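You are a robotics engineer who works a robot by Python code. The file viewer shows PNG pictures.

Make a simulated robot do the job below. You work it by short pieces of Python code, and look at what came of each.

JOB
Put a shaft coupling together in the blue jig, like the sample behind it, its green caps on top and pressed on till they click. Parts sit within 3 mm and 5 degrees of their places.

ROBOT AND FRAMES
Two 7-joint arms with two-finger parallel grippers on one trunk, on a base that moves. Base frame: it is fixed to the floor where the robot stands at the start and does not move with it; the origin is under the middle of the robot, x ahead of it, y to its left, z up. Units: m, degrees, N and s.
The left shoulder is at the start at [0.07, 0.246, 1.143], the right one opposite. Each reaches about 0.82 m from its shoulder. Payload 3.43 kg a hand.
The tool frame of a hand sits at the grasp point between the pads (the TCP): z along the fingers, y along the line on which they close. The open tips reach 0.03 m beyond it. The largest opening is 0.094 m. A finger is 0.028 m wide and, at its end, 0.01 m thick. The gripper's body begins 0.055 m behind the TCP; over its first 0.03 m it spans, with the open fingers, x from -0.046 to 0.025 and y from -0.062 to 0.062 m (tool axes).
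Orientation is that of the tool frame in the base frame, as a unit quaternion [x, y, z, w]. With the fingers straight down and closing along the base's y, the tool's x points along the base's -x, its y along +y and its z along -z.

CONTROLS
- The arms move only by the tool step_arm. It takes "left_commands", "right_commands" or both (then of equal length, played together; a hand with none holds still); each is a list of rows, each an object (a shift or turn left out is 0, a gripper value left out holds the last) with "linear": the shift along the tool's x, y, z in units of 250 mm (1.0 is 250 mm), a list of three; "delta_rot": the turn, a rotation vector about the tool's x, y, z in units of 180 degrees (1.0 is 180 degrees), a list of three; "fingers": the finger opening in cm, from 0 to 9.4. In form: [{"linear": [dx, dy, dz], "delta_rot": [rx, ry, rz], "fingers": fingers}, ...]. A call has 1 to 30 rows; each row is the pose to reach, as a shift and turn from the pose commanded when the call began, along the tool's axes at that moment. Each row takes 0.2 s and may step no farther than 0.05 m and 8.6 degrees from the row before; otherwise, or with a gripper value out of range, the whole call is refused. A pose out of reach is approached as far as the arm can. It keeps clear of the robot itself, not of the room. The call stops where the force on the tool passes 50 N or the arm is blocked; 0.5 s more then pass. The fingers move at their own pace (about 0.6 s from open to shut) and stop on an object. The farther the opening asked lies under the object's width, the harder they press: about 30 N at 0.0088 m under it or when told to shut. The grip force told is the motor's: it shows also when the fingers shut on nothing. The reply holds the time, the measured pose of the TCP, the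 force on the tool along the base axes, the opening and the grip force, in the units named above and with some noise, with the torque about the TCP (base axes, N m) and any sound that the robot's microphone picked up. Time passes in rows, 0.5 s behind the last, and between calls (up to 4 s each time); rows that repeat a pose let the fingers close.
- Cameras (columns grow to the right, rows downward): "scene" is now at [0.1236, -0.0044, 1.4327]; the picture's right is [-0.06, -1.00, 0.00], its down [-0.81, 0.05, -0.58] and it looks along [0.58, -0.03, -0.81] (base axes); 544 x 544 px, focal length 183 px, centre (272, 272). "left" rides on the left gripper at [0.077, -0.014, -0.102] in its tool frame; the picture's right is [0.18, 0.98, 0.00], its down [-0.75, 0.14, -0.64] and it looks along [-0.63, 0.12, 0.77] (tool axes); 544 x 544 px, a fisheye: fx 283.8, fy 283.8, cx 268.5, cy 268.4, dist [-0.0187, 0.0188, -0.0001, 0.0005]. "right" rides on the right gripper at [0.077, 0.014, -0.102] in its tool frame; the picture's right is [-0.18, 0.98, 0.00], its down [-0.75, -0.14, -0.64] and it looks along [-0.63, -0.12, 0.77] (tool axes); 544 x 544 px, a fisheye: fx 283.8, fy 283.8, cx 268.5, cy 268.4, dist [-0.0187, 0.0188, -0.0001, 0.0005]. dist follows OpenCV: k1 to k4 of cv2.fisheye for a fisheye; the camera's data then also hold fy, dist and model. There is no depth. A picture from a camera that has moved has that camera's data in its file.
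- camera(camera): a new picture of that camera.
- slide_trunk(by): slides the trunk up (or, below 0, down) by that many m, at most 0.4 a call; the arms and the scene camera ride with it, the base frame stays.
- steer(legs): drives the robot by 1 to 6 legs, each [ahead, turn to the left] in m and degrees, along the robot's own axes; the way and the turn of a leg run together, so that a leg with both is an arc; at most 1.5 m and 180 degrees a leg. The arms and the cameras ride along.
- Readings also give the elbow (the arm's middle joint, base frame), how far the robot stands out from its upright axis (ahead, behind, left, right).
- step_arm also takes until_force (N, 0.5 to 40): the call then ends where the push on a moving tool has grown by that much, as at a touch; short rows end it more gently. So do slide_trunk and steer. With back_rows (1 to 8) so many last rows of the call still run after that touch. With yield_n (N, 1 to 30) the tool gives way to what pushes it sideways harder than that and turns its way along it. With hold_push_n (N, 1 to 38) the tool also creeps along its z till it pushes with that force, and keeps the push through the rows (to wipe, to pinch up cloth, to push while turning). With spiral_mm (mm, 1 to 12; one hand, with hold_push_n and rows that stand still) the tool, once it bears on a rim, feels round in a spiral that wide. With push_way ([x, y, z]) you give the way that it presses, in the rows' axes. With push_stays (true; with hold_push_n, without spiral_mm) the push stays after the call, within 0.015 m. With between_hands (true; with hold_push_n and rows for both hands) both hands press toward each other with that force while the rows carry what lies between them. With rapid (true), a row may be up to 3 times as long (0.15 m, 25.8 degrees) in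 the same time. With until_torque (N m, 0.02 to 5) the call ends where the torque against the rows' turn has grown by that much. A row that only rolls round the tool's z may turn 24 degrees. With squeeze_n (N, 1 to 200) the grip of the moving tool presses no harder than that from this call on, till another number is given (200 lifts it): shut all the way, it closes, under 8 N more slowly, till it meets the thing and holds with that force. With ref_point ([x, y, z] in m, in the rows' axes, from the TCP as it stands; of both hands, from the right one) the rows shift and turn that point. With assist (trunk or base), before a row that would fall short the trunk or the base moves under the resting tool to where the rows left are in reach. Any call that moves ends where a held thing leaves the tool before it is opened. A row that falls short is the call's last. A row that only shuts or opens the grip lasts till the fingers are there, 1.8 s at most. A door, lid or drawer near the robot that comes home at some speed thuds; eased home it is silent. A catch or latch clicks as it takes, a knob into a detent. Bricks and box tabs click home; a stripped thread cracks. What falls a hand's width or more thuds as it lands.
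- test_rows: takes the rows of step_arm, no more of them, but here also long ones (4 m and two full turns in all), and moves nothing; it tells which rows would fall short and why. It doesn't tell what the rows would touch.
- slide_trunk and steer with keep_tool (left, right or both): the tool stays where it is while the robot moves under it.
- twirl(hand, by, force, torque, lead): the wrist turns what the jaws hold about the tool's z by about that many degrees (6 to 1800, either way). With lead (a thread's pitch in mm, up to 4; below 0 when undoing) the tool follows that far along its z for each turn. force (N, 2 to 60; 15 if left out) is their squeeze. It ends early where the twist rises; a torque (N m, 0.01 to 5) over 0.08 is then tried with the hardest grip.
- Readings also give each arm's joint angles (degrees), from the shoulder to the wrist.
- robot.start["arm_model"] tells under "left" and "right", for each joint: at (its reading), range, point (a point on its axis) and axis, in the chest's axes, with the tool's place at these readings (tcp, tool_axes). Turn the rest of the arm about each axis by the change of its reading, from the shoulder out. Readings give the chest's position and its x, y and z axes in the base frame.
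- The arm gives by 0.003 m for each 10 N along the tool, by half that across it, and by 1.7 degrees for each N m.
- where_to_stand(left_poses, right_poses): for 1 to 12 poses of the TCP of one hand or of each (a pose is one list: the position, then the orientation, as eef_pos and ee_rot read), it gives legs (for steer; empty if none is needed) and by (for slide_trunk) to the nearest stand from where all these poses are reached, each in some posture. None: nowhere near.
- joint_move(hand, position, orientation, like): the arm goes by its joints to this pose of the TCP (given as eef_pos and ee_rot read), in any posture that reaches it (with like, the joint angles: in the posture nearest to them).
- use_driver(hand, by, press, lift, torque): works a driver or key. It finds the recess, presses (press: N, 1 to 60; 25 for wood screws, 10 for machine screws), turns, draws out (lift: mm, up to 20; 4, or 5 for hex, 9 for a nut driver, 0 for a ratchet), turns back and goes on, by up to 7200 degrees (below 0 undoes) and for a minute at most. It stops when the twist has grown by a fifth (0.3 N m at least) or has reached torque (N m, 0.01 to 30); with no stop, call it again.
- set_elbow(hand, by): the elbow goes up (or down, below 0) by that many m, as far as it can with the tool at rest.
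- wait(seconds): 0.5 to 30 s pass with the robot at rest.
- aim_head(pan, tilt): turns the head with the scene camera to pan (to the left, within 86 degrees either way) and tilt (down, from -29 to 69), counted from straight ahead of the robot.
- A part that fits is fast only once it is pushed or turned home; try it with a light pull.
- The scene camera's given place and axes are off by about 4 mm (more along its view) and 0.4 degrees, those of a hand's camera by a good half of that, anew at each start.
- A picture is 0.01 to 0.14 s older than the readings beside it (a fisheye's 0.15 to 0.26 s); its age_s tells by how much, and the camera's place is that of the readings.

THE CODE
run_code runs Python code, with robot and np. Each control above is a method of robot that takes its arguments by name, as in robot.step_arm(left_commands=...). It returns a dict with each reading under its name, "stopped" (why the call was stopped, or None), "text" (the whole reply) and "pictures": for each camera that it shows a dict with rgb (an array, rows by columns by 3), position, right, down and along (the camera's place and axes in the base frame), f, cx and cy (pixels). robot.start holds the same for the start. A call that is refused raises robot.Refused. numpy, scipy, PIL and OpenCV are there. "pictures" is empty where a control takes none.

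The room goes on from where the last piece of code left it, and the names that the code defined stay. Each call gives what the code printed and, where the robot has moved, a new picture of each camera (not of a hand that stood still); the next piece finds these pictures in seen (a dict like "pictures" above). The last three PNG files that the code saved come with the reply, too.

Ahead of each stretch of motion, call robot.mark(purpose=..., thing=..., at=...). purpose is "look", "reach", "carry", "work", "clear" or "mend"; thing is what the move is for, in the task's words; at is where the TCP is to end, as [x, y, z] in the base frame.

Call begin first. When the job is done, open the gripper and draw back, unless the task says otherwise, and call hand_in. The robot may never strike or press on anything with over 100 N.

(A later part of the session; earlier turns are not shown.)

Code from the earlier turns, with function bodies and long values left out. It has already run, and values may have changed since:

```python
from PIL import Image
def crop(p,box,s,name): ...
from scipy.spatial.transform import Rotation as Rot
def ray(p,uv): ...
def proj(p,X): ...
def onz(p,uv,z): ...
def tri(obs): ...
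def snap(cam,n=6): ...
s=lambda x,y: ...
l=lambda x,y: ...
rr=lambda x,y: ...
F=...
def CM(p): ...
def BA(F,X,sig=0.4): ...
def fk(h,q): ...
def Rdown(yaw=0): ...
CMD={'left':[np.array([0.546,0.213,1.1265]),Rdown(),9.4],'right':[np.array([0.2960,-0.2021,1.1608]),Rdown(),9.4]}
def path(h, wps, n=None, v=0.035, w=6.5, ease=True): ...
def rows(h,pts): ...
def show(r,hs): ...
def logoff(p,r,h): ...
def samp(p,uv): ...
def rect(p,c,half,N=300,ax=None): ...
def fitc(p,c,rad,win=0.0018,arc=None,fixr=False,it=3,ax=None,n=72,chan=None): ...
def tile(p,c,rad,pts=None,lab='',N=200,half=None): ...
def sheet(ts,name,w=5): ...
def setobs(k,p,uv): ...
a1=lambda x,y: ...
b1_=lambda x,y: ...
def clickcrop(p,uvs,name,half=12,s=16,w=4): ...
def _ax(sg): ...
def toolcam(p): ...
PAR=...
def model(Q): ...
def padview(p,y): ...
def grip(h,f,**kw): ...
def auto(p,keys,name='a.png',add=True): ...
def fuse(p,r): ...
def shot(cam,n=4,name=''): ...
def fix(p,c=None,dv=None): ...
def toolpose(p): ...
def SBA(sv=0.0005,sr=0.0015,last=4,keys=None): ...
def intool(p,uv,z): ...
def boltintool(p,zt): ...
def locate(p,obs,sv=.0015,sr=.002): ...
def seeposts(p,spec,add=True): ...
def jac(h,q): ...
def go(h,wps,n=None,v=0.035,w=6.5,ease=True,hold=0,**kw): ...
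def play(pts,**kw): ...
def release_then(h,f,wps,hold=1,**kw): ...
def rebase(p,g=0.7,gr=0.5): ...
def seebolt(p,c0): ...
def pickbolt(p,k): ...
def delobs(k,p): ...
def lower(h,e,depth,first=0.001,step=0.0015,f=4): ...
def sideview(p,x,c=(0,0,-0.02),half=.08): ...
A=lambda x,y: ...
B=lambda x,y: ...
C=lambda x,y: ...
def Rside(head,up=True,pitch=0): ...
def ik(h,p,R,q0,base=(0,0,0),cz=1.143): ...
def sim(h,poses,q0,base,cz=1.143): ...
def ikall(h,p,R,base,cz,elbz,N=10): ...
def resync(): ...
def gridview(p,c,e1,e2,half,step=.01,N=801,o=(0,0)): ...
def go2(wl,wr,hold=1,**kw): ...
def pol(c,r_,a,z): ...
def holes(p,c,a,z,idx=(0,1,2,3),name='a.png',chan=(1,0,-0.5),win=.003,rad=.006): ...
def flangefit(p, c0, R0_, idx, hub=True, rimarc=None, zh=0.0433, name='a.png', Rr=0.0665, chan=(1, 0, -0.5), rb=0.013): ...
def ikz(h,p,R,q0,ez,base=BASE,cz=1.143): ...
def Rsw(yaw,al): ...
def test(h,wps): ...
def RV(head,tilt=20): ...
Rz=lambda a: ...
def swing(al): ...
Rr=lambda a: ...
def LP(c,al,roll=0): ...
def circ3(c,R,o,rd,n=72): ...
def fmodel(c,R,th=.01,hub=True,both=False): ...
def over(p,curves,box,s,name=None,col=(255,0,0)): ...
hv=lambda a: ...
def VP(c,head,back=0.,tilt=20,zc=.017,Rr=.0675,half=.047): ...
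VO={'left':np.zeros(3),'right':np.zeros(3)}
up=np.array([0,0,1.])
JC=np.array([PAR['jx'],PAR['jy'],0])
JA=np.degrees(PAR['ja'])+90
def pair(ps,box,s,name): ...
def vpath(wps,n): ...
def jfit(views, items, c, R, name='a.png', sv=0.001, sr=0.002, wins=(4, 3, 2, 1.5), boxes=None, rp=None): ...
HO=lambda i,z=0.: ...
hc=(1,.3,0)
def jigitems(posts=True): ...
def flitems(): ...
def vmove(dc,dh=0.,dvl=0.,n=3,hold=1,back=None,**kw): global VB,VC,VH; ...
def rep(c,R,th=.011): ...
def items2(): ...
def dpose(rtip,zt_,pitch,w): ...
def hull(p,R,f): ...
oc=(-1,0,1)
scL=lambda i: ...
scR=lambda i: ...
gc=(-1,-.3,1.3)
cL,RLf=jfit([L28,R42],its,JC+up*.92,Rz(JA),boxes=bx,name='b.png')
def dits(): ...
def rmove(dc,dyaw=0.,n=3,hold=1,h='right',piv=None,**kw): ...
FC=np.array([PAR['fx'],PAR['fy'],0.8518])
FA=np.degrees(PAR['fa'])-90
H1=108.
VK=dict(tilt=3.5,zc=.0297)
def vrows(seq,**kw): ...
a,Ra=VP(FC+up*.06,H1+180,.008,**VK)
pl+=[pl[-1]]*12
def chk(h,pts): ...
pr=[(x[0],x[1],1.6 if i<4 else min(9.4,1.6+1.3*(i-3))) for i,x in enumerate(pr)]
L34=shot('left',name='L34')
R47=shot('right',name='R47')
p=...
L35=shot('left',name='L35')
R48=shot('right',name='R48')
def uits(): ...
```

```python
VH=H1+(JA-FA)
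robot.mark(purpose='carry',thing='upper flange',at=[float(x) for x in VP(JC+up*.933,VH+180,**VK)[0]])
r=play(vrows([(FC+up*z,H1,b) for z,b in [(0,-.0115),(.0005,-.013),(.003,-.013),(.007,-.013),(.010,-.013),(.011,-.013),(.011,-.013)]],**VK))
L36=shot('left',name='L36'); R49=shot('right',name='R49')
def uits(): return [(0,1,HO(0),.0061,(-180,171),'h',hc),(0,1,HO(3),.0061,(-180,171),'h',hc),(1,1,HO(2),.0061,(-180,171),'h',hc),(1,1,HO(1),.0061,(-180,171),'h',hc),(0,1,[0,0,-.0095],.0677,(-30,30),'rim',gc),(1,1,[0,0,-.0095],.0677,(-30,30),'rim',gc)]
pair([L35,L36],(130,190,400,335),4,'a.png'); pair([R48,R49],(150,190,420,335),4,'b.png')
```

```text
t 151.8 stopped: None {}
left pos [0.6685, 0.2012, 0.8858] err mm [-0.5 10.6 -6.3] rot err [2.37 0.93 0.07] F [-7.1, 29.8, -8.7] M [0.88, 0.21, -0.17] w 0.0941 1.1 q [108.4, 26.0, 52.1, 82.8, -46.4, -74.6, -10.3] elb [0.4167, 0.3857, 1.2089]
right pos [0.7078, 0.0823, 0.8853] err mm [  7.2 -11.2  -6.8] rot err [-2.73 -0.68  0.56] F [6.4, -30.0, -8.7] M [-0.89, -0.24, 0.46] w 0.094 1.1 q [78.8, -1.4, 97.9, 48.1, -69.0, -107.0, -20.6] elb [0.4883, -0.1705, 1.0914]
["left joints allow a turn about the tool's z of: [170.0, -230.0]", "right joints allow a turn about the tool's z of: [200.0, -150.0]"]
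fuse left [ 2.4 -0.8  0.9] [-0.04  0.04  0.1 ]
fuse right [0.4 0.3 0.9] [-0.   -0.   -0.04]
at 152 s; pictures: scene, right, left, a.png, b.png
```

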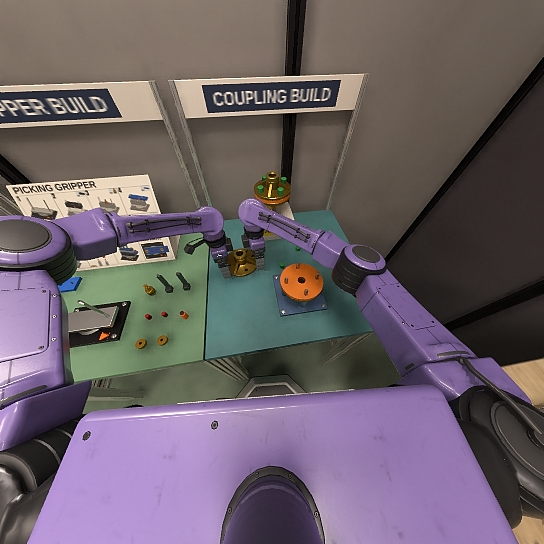

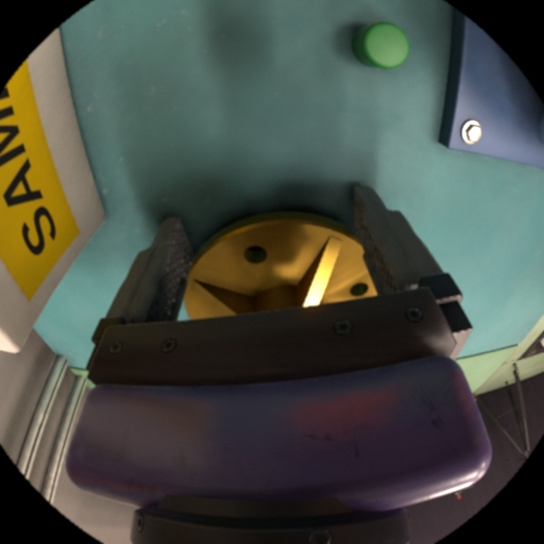

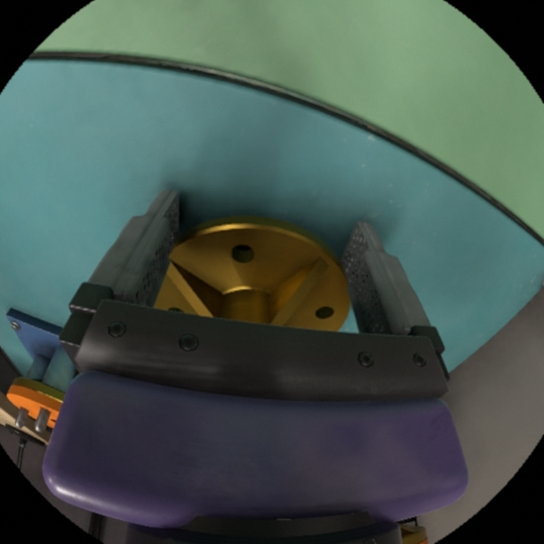

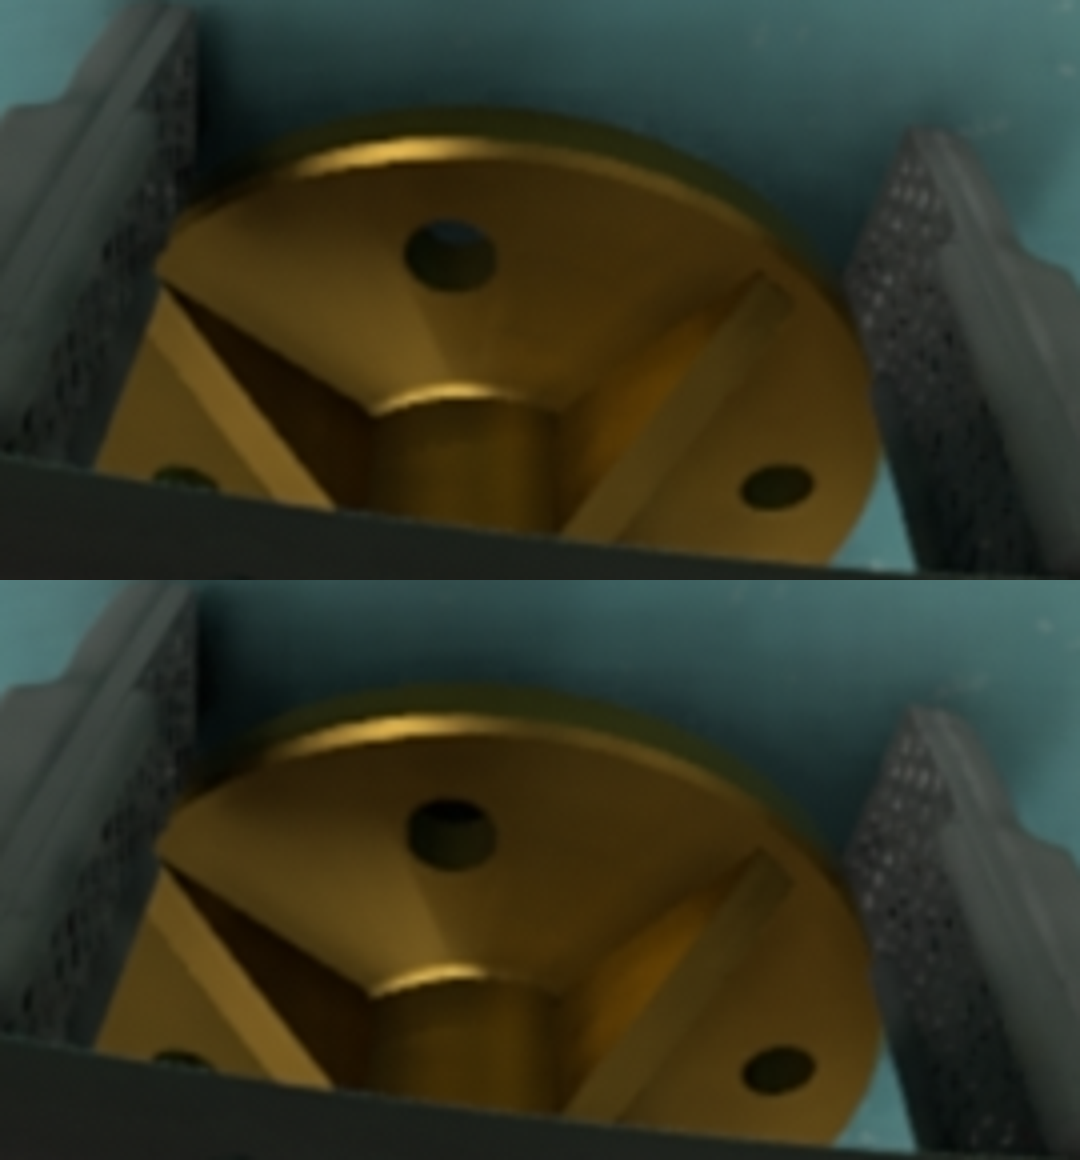

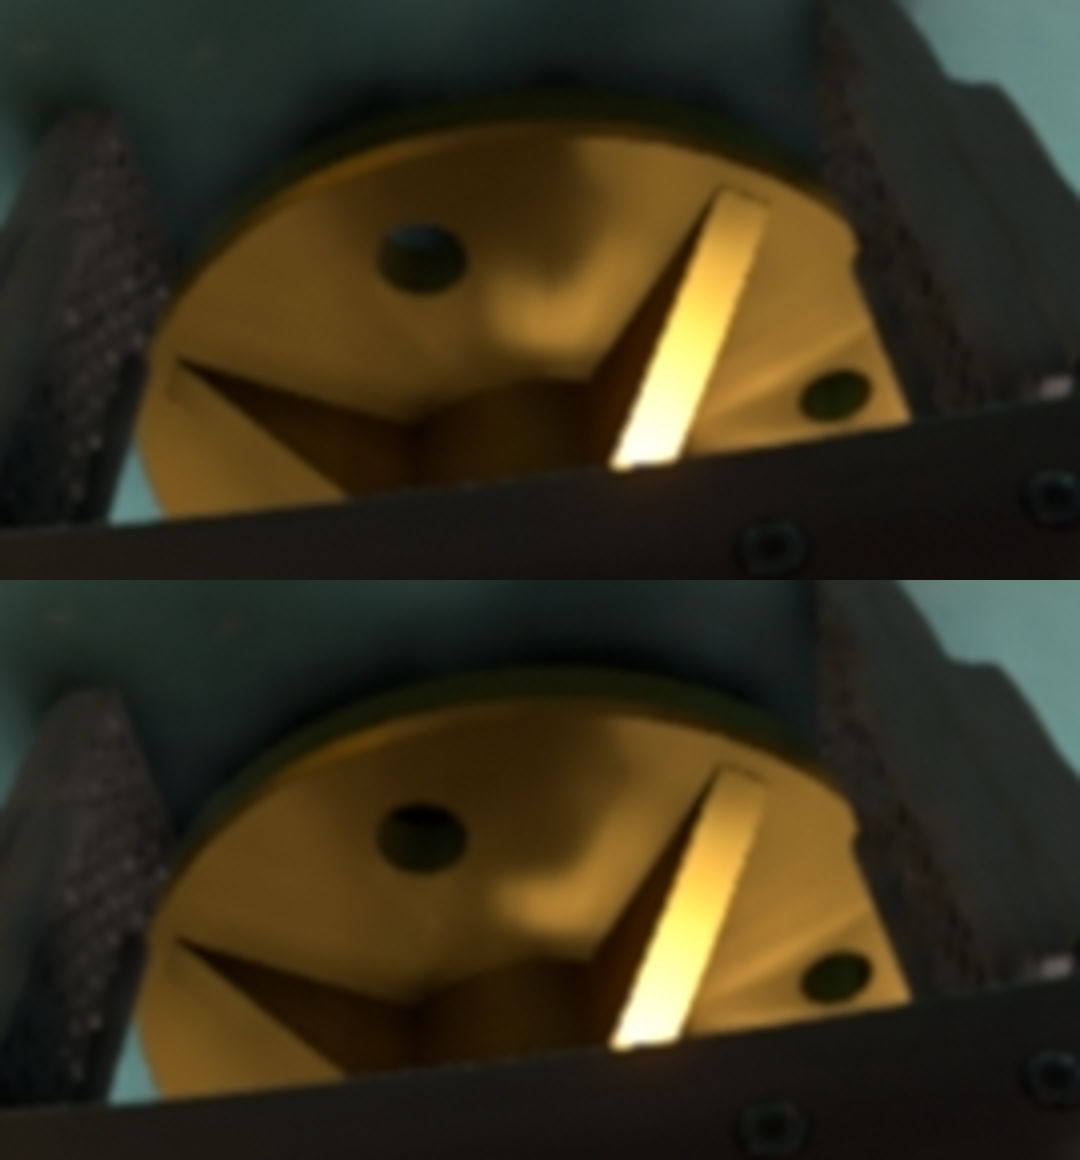

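```python
import inspect
S=shot('scene'); L37=shot('left'); R50=shot('right')
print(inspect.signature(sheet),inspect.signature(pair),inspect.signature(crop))
sheet([S['rgb'],L37['rgb'],R50['rgb']],'now.png')
```

```text
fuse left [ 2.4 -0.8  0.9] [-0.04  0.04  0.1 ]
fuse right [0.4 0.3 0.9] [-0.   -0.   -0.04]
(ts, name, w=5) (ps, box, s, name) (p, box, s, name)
at 152 s; pictures: now.png
```

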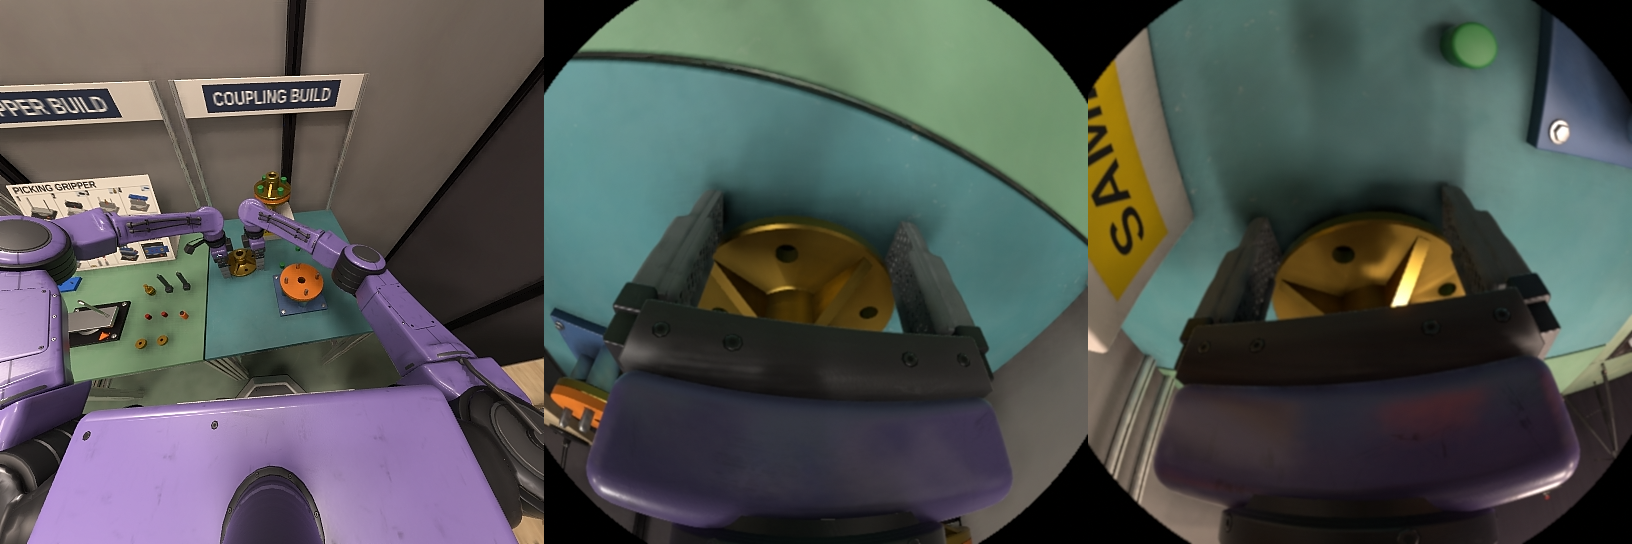

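```python
c0=FC+up*.011; cE=np.array([JC[0]-.0028,JC[1]-.0004,.9705]); 
d=cE-c0
wps=[(c0,H1),(c0+[d[0]*.03,d[1]*.03,.05],H1-.5),(np.r_[(c0+d*.25)[:2],.972],H1-5),(np.r_[(c0+d*.6)[:2],.986],H1-13),(np.r_[(c0+d*.9)[:2],.979],VH+.5),(cE,VH)]
pp=vpath(wps,28)
bk=np.interp(np.arange(28),[0,2,8,27],[-.0135,-.0145,-.0143,-.0122])
seq=[(c,h,b) for (c,h),b in zip(pp,bk)]; seq+= [seq[-1]]*2
PT=vrows(seq,**VK)
for s in seq: print(np.round(s[0],4),round(s[1],1),round(s[2],4), round(np.linalg.norm((s[0]-JC)[:2]),3))
print([chk(h,PT[h]) for h in PT])
r=robot.test_rows(**{h+'_commands':rows(h,p) for h,p in PT.items()}); print(r['text'])
```

```text
[0.6848 0.1421 0.8651] 108.0 -0.0135 0.249
[0.6847 0.1419 0.8703] 108.0 -0.014 0.249
[0.6844 0.1414 0.8788] 107.9 -0.0145 0.248
[0.6836 0.14   0.8903] 107.8 -0.0145 0.247
[0.6823 0.1378 0.9033] 107.7 -0.0144 0.244
[0.6808 0.1351 0.9152] 107.5 -0.0144 0.241
[0.6781 0.1305 0.9271] 107.1 -0.0144 0.236
[0.6741 0.1236 0.9392] 106.4 -0.0143 0.228
[0.6691 0.115  0.9506] 105.6 -0.0143 0.218
[0.6636 0.1054 0.9605] 104.7 -0.0142 0.207
[0.6578 0.0955 0.9681] 103.7 -0.0141 0.195
[0.6522 0.0858 0.9727] 102.8 -0.014 0.184
[0.6463 0.0756 0.9761] 101.7 -0.0139 0.172
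[0.6398 0.0644 0.9791] 100.6 -0.0137 0.159
[0.633  0.0525 0.9817] 99.3 -0.0136 0.146
[0.6259 0.0403 0.9838] 98.0 -0.0135 0.131
[0.6188 0.0281 0.9852] 96.7 -0.0134 0.117
[0.6119 0.0161 0.9859] 95.4 -0.0133 0.103
[0.6051 0.0044 0.9859] 94.2 -0.0132 0.09
[ 0.5983 -0.0073  0.9853] 92.9 -0.0131 0.076
[ 0.5915 -0.0191  0.9842] 91.5 -0.013 0.063
[ 0.5847 -0.0308  0.9827] 90.3 -0.0129 0.049
[ 0.578  -0.0425  0.9809] 89.3 -0.0128 0.036
[ 0.5714 -0.0538  0.9789] 88.7 -0.0126 0.023
[ 0.566  -0.0632  0.9759] 88.5 -0.0125 0.012
[ 0.5622 -0.0697  0.973 ] 88.3 -0.0124 0.005
[ 0.5599 -0.0736  0.9711] 88.3 -0.0123 0.002
[ 0.5592 -0.0749  0.9705] 88.3 -0.0122 0.003
[ 0.5592 -0.0749  0.9705] 88.3 -0.0122 0.003
[ 0.5592 -0.0749  0.9705] 88.3 -0.0122 0.003
[(np.float64(0.014753519264166614), np.float64(1.3466393352520374)), (np.float64(0.015443587615145764), np.float64(1.3466393352520245))]
every row is in reach
at 152 s; pictures: scene
```

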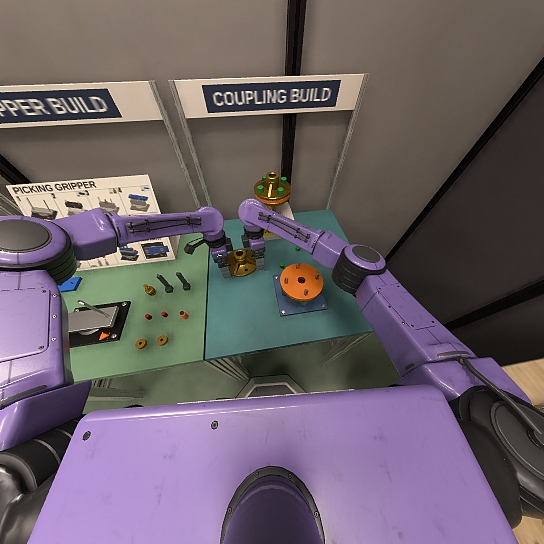

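```python
robot.mark(purpose='carry',thing='upper flange',at=np.round(PT['right'][-1][0],4).tolist())
r=play(PT); VC=cE.copy(); VB=-.0122
L38=shot('left'); R51=shot('right')
```

```text
t 157.9 stopped: None {}
left pos [0.5642, -0.0112, 0.9927] err mm [ 3.5 11.9 -6.6] rot err [ 3.09 -0.02 -0.05] F [2.6, 40.3, -7.9] M [1.12, 0.05, -0.01] w 0.0941 2.2 q [120.8, 5.2, 64.7, 90.9, -33.6, -83.1, 0.1] elb [0.4172, 0.2763, 1.2787]
right pos [0.5608, -0.1355, 0.9936] err mm [ 3.2 -8.8 -5.7] rot err [-2.94 -0.15  0.27] F [-2.9, -39.4, -9.1] M [-1.24, -0.11, 0.17] w 0.094 1.2 q [89.4, 55.5, 97.9, 119.7, -47.0, -118.1, 20.6] elb [0.4153, -0.4371, 1.1447]
["left joints allow a turn about the tool's z of: [220.0, -150.0]", "right joints allow a turn about the tool's z of: [250.0, -220.0]"]
fuse left [ 0.6  0.9 -0.9] [0.1  0.04 0.02]
fuse right [-1.8  1.2  1.8] [-0.05  0.07 -0.18]
at 158 s; pictures: scene, right, left
```

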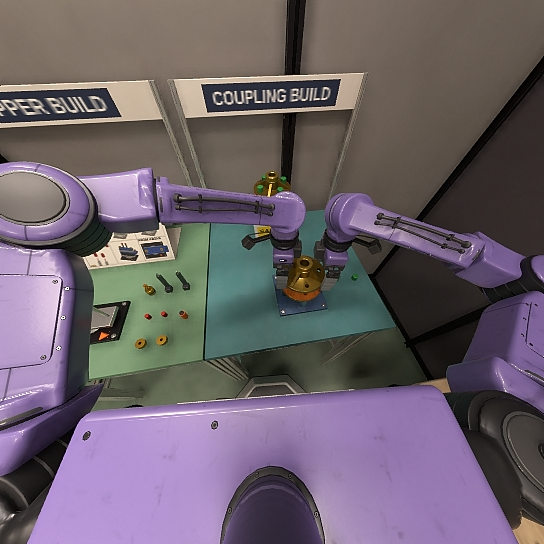

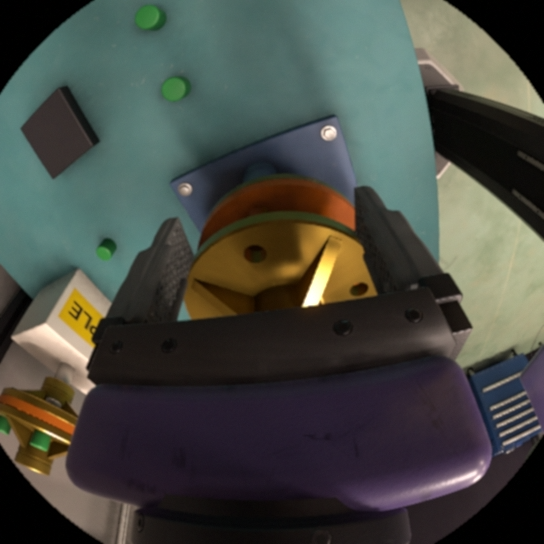

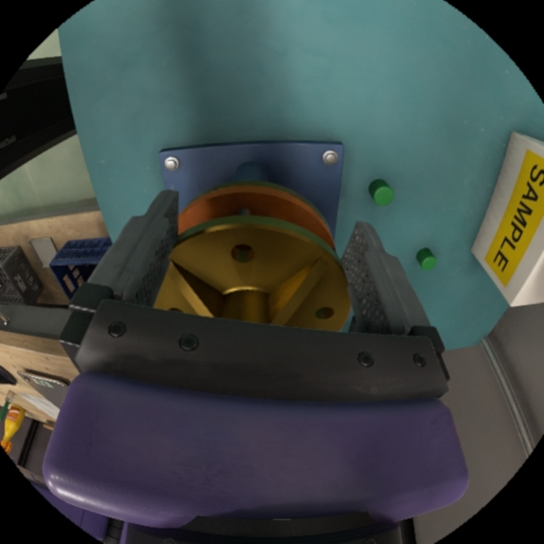

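```python
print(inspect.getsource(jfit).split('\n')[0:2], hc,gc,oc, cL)
DC=np.array([.5613,-.0752,.9302])
def dits(): return [(0,0,DC,.0675,(-35,35),'d',(0,0,0) and None),(1,0,DC,.0675,(-35,35),'d',None)]
c,R=jfit([L38,R51],jigitems(False)+uits(),JC+[0,0,.973],Rz(JA)); rep(c,R)
pair([L38,R51],(150,110,380,340),4,'pair.png')
```

```text
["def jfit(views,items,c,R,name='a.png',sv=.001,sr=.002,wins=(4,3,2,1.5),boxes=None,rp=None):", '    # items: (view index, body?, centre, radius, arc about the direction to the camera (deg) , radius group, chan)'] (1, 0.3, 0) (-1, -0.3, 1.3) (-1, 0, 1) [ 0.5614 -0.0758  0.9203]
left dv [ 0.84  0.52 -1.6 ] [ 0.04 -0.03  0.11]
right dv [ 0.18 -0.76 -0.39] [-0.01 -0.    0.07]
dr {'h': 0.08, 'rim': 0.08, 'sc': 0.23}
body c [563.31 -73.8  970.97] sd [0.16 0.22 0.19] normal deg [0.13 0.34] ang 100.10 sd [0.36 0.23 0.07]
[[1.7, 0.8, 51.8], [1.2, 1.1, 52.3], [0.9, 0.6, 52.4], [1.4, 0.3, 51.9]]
at 158 s; pictures: a.png, pair.png
```

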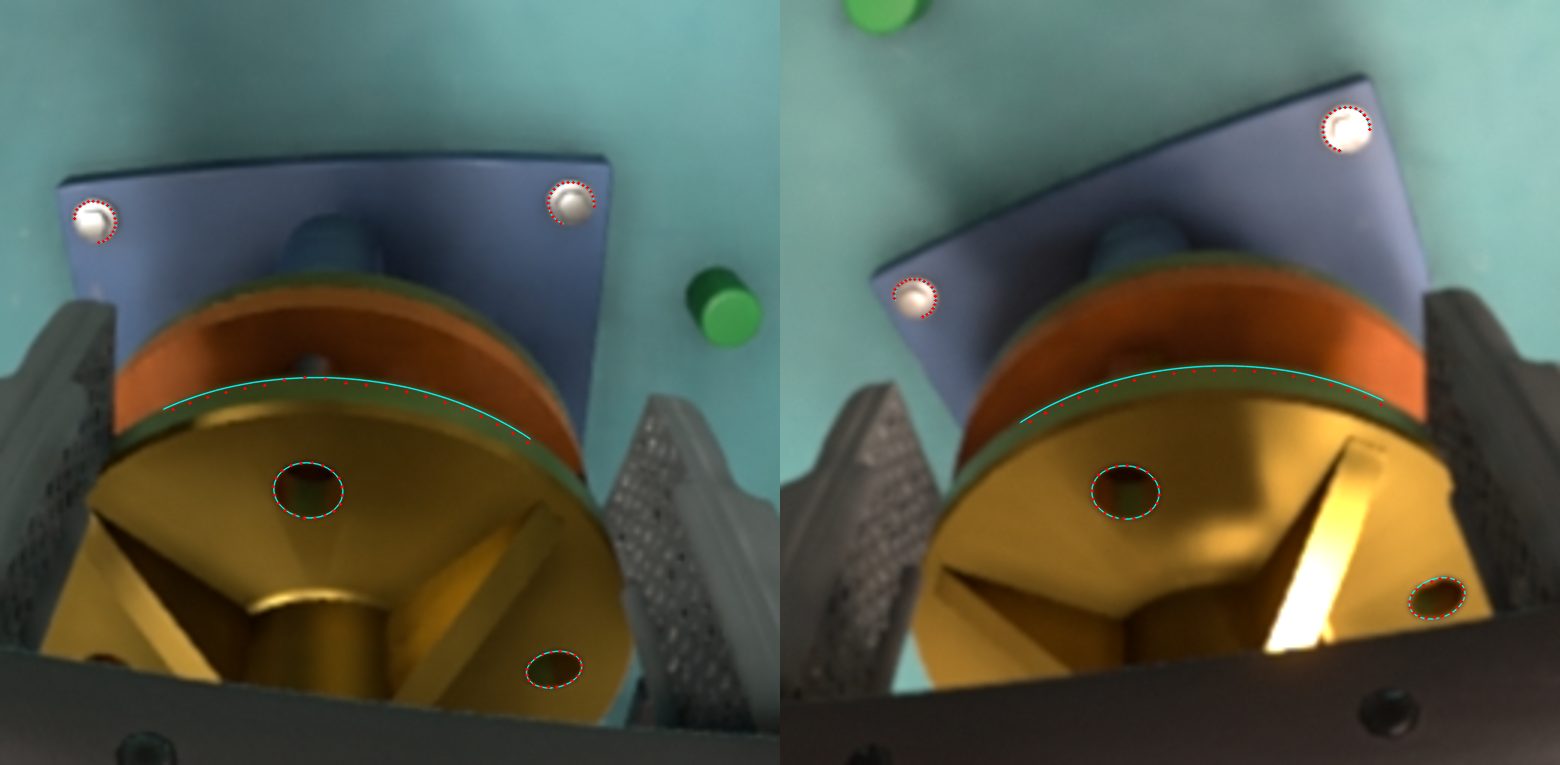

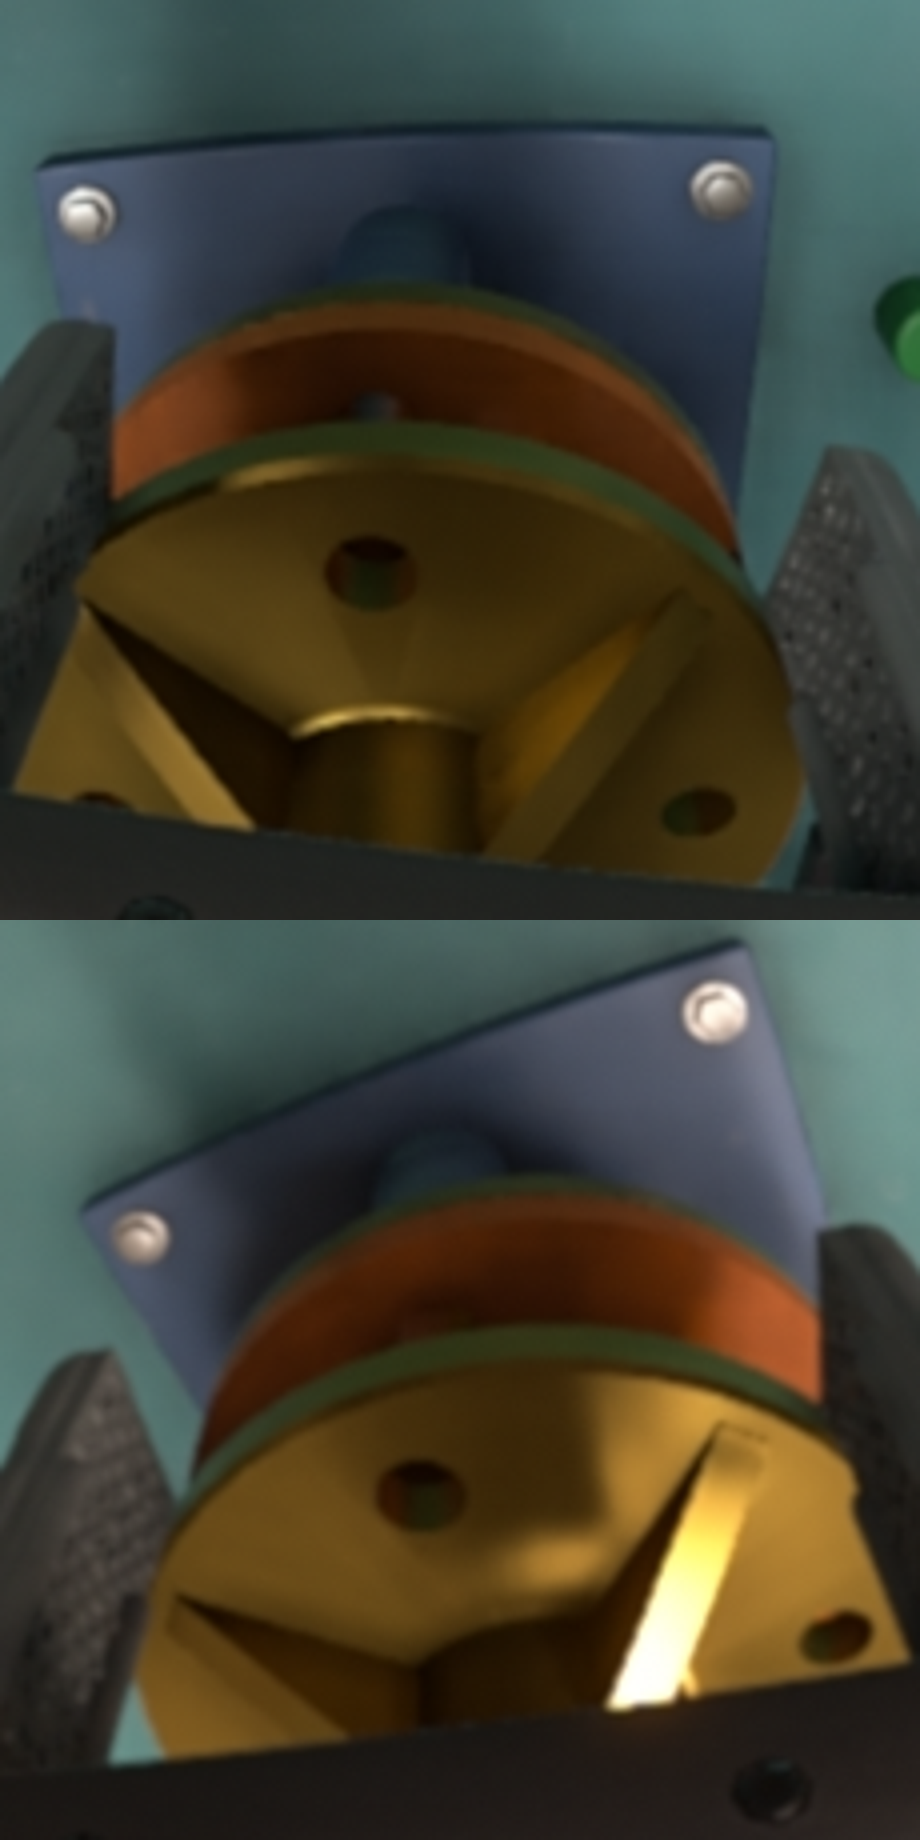

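```python
def uits2(): return uits()[:4]+[(0,1,[0,0,-.0095],.0677,(-30,30),'rim',(1,-1,0)),(1,1,[0,0,-.0095],.0677,(-30,30),'rim',(1,-1,0))]
c,R=jfit([L38,R51],jigitems(False)+uits2(),JC+[.001,.001,.971],Rz(JA)); rep(c,R)
lits=[(0,0,cL+[0,0,-.0095],.0677,(-30,30),'rim',(0,0,1)),(1,0,cL+[0,0,-.0095],.0677,(-30,30),'rim',(0,0,1))]
dd=[(0,0,DC,.0675,(-25,25),'d',(.3,1,.5)),(1,0,DC,.0675,(-25,25),'d',(.3,1,.5))]
c,R=jfit([L38,R51],jigitems(False)+uits2()+lits+dd,JC+[.001,.001,.971],Rz(JA)); rep(c,R)
```

```text
left dv [ 0.86  0.45 -1.63] [ 0.05 -0.03  0.1 ]
right dv [ 0.21 -0.7  -0.38] [-0.02 -0.    0.08]
dr {'h': 0.07, 'rim': 0.47, 'sc': 0.23}
body c [563.33 -73.91 970.96] sd [0.15 0.18 0.19] normal deg [0.23 0.49] ang 100.09 sd [0.29 0.19 0.07]
[[1.7, 0.6, 51.7], [1.2, 0.9, 52.4], [0.9, 0.4, 52.5], [1.4, 0.1, 51.8]]
left dv [ 0.96  0.34 -1.54] [ 0.07 -0.    0.11]
right dv [ 0.31 -0.63 -0.27] [-0.05  0.02  0.09]
dr {'d': 0.6, 'h': 0.07, 'rim': 0.43, 'sc': 0.22}
body c [563.38 -73.92 971.04] sd [0.12 0.14 0.17] normal deg [0.25 0.48] ang 100.08 sd [0.28 0.18 0.07]
[[1.8, 0.6, 51.8], [1.3, 0.9, 52.5], [1.0, 0.4, 52.5], [1.5, 0.1, 51.9]]
at 158 s; pictures: a.png
```

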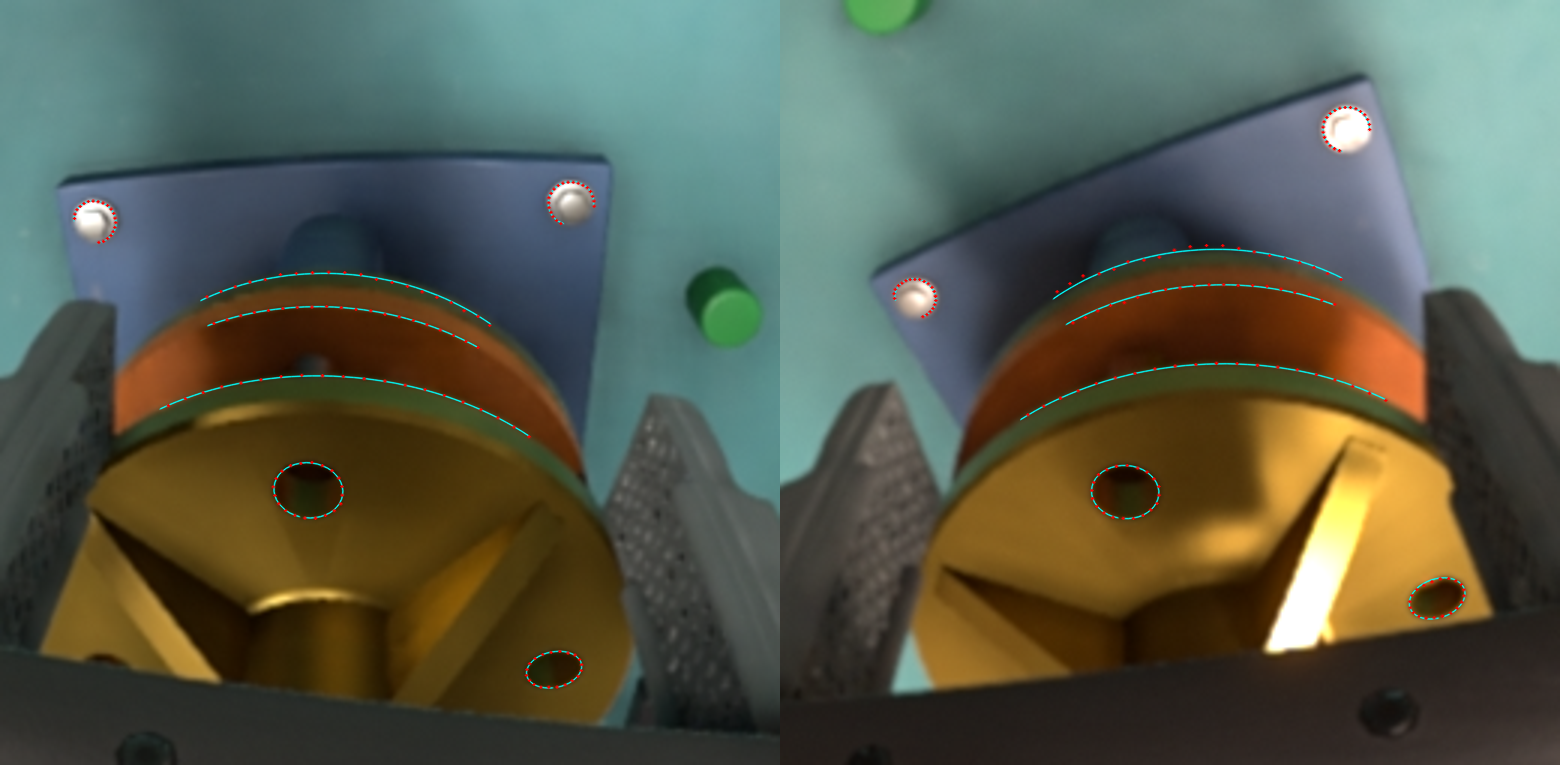

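```python
r=vmove([-.0017,-.0009,-.005],dh=.48,dvl=.0006,n=3,hold=2)
L39=shot('left'); R52=shot('right')
c,R=jfit([L39,R52],jigitems(False)+uits2()+dd,JC+[0,0,.966],Rz(JA)); rep(c,R)
```

```text
t 158.9 stopped: None {}
left pos [0.563, -0.0135, 0.9895] err mm [ 4.4 10.5 -5.4] rot err [ 3.34 -0.08 -0.21] F [2.6, 40.6, -8.1] M [1.17, 0.11, -0.11] w 0.0941 1.7 q [120.7, 4.7, 64.3, 91.0, -33.9, -82.5, 0.6] elb [0.4191, 0.2747, 1.279]
right pos [0.5609, -0.1382, 0.9885] err mm [  4.6 -10.5  -5.8] rot err [-2.85 -0.26  0.27] F [-2.3, -41.0, -8.7] M [-1.19, -0.13, 0.29] w 0.094 1.5 q [88.7, 56.0, 97.9, 120.1, -48.0, -117.4, 19.7] elb [0.4136, -0.4402, 1.1436]
["left joints allow a turn about the tool's z of: [220.0, -150.0]", "right joints allow a turn about the tool's z of: [250.0, -220.0]"]
fuse left [1.8 0.4 0.5] [ 0.17 -0.04  0.03]
fuse right [-0.5 -0.3  0.8] [-0.19  0.    0.19]
left dv [ 1.68  0.81 -1.59] [ 0.02 -0.08  0.05]
right dv [ 0.39 -0.45  0.43] [-0.04 -0.01  0.07]
dr {'d': 0.46, 'h': 0.05, 'rim': 0.55, 'sc': 0.15}
body c [562.71 -75.65 967.21] sd [0.12 0.14 0.19] normal deg [0.3  0.63] ang 100.41 sd [0.28 0.18 0.07]
[[0.8, -1.2, 47.9], [0.6, -1.1, 48.7], [0.6, -1.3, 48.8], [0.8, -1.4, 48.0]]
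at 159 s; pictures: scene, right, left, a.png
```

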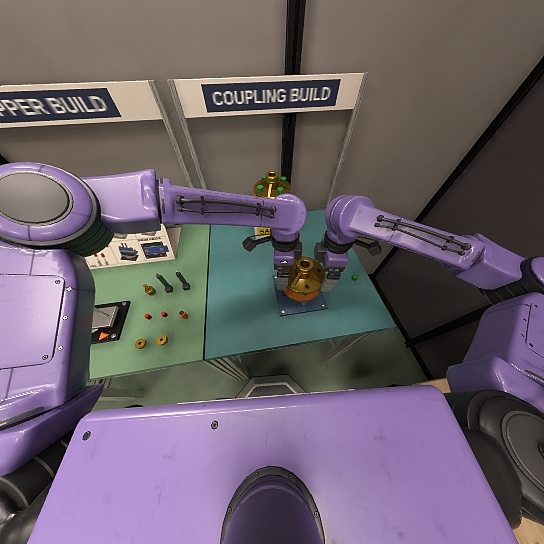

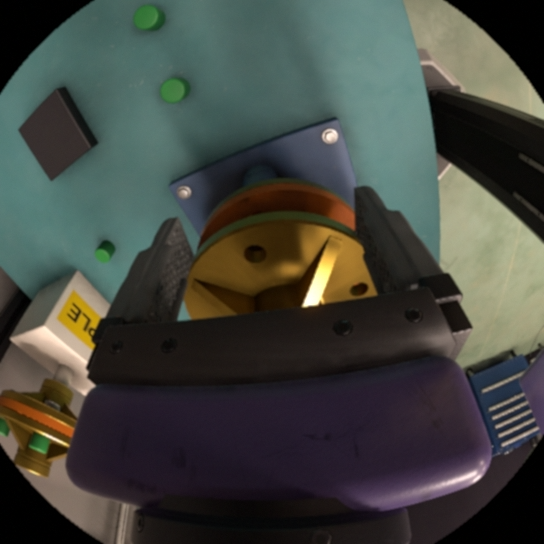

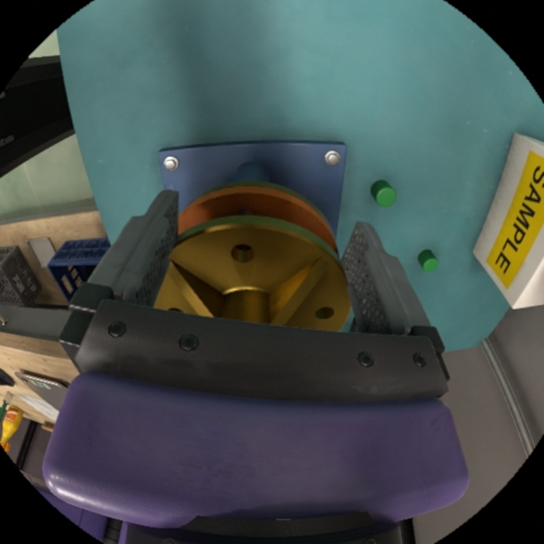

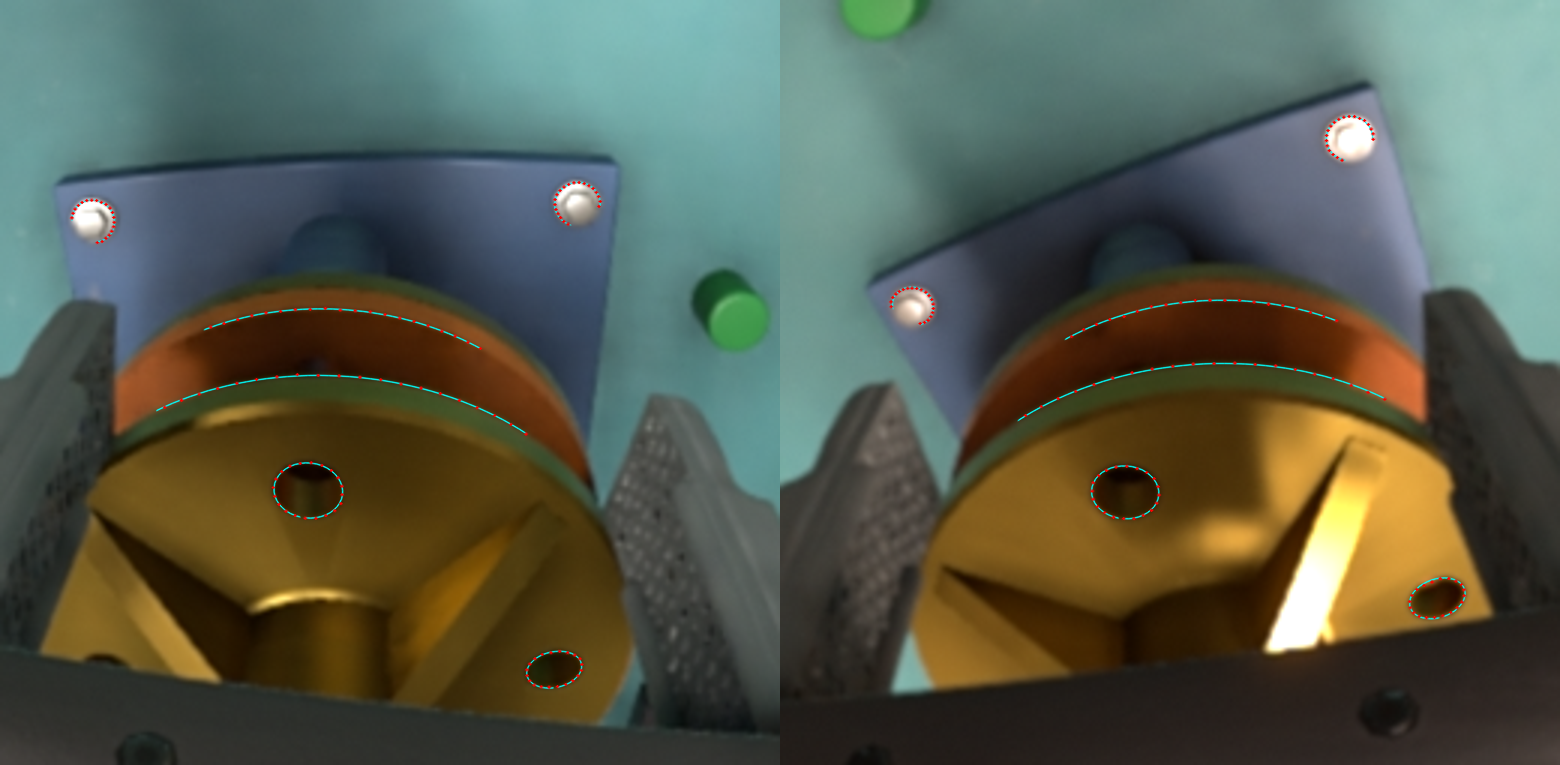

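```python
def vseq(steps,**kw):
    global VC,VH,VB
    out={'left':[],'right':[]}
    for dc,dh,dvl,b in steps:
        VC=VC+np.array(dc); VH+=dh; VO['left']=VO['left']+up*dvl; VB=VB if b is None else b
        pp=vrows([(VC,VH,VB)],**VK)
        for h in out: out[h]+=pp[h]
    return play(out,**kw)
r=vseq([([-.0006,.0005,-.0008],.1,.0003,None),([-.0003,.0002,-.0012],0,.0002,None)]+[([0,0,-.0014],0,0,None)]*4+[([0,0,0],0,0,None)])
L40=shot('left'); R53=shot('right')
c,R=jfit([L40,R53],jigitems(False)+uits2()+dd,JC+[0,0,.960],Rz(JA)); rep(c,R)
```

```text
t 160.5 stopped: None {}
left pos [0.5625, -0.0119, 0.9819] err mm [ 4.9 11.4 -5.9] rot err [ 3.34 -0.07 -0.14] F [1.6, 41.2, -9.1] M [1.2, 0.02, -0.1] w 0.0941 2.0 q [120.3, 4.7, 63.7, 91.6, -34.8, -81.4, 0.6] elb [0.4203, 0.2756, 1.2778]
right pos [0.5587, -0.1373, 0.9815] err mm [  3.2 -10.3  -5.2] rot err [-2.85 -0.27  0.17] F [-1.5, -41.0, -8.5] M [-1.16, -0.04, 0.13] w 0.094 1.2 q [87.9, 55.9, 97.4, 120.5, -49.5, -116.3, 19.4] elb [0.4117, -0.4409, 1.1408]
["left joints allow a turn about the tool's z of: [220.0, -150.0]", "right joints allow a turn about the tool's z of: [250.0, -220.0]"]
fuse left [1.3 1.  0.3] [ 0.08 -0.02  0.13]
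fuse right [-0.7  0.5  0.5] [-0.06 -0.03  0.  ]
left dv [ 0.29  0.57 -0.61] [-0.   -0.07  0.04]
right dv [0.99 0.32 0.06] [-0.09 -0.04  0.08]
dr {'d': 0.45, 'h': -0.03, 'rim': 0.58, 'sc': 0.13}
body c [561.2  -74.46 960.31] sd [0.11 0.15 0.18] normal deg [ 0.02 -0.22] ang 100.48 sd [0.3  0.19 0.07]
[[-0.7, 0.2, 41.6], [-0.8, 0.2, 41.4], [-0.8, 0.1, 41.3], [-0.7, 0.1, 41.5]]
at 161 s; pictures: scene, right, left, a.png
```

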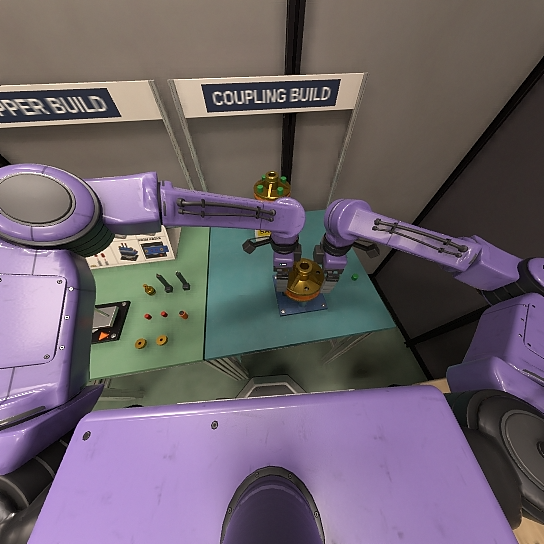

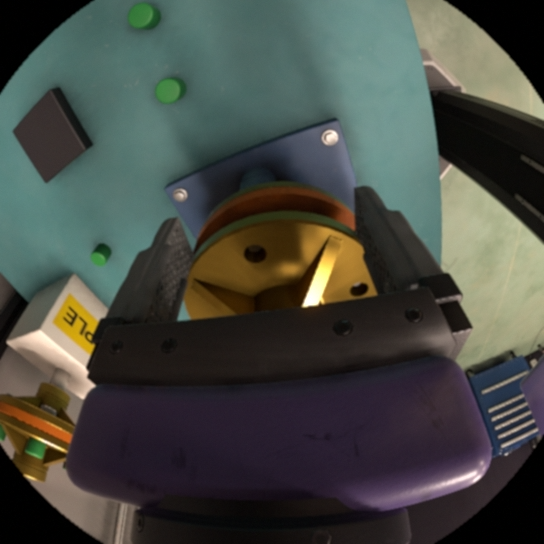

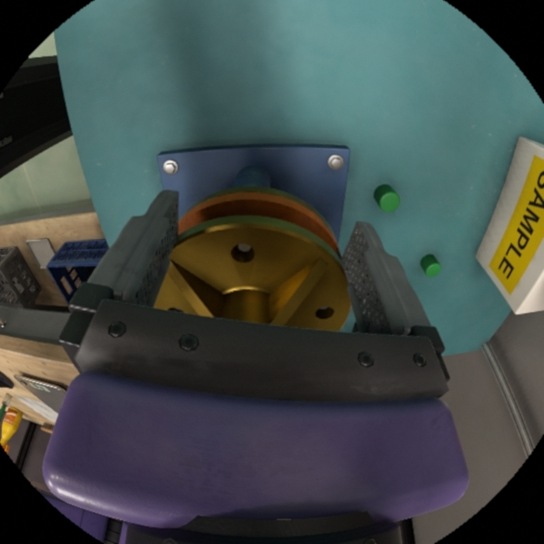

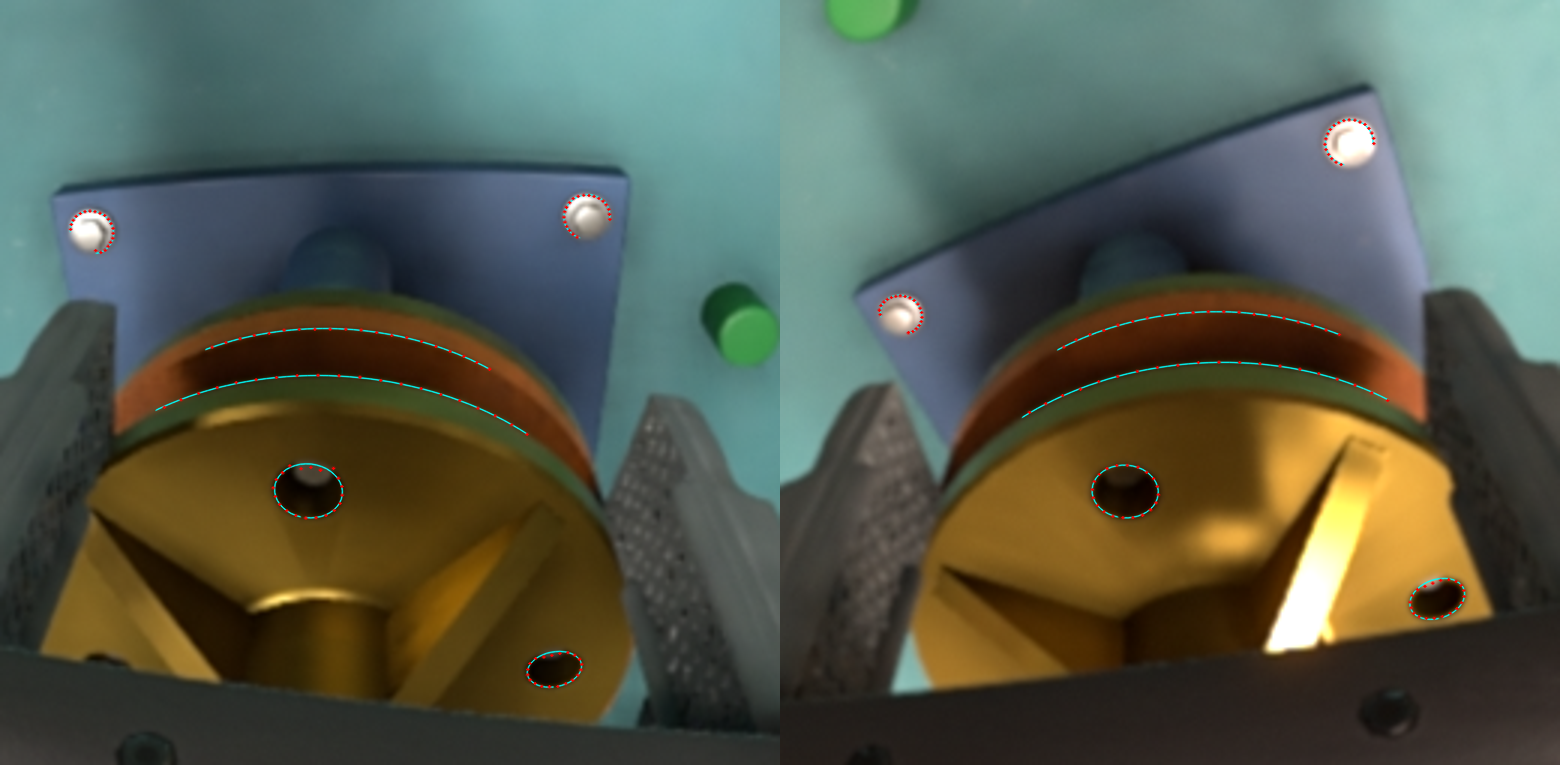

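```python
r=vseq([([.0002,-.0002,-.0012],0,0,None)]+[([0,0,-.0025],0,0,None)]*6+[([0,0,-.002],0,0,-.0118),([.0002,0,-.002],0,0,-.011),([.0003,0,-.002],0,0,-.010),([.0003,0,-.0015],0,0,-.009),([0,0,0],0,0,None)])
L41=shot('left'); R54=shot('right')
pair([L41,R54],(150,110,380,340),4,'pair.png')
```

```text
t 163.0 stopped: None {}
left pos [0.5619, -0.0121, 0.9622] err mm [ 3.2  8.2 -1.9] rot err [ 2.53 -0.22  0.02] F [4.9, 28.9, -0.5] M [0.85, 0.13, -0.02] w 0.0941 1.2 q [118.6, 4.5, 62.3, 92.1, -37.4, -77.9, -0.2] elb [0.4256, 0.2771, 1.2678]
right pos [0.5586, -0.1373, 0.9627] err mm [ 2.1 -6.9 -0.3] rot err [-2.29 -0.35  0.17] F [-1.3, -29.2, 0.4] M [-0.86, 0.03, 0.12] w 0.094 1.1 q [84.0, 56.4, 98.1, 120.7, -53.6, -114.0, 17.5] elb [0.4089, -0.4401, 1.1278]
["left joints allow a turn about the tool's z of: [220.0, -150.0]", "right joints allow a turn about the tool's z of: [250.0, -220.0]"]
fuse left [ 1.1  0.3 -0.8] [ 0.12 -0.13  0.06]
fuse right [ 0.3  0.8 -0. ] [ 0.03 -0.01 -0.07]
at 163 s; pictures: scene, right, left, pair.png
```

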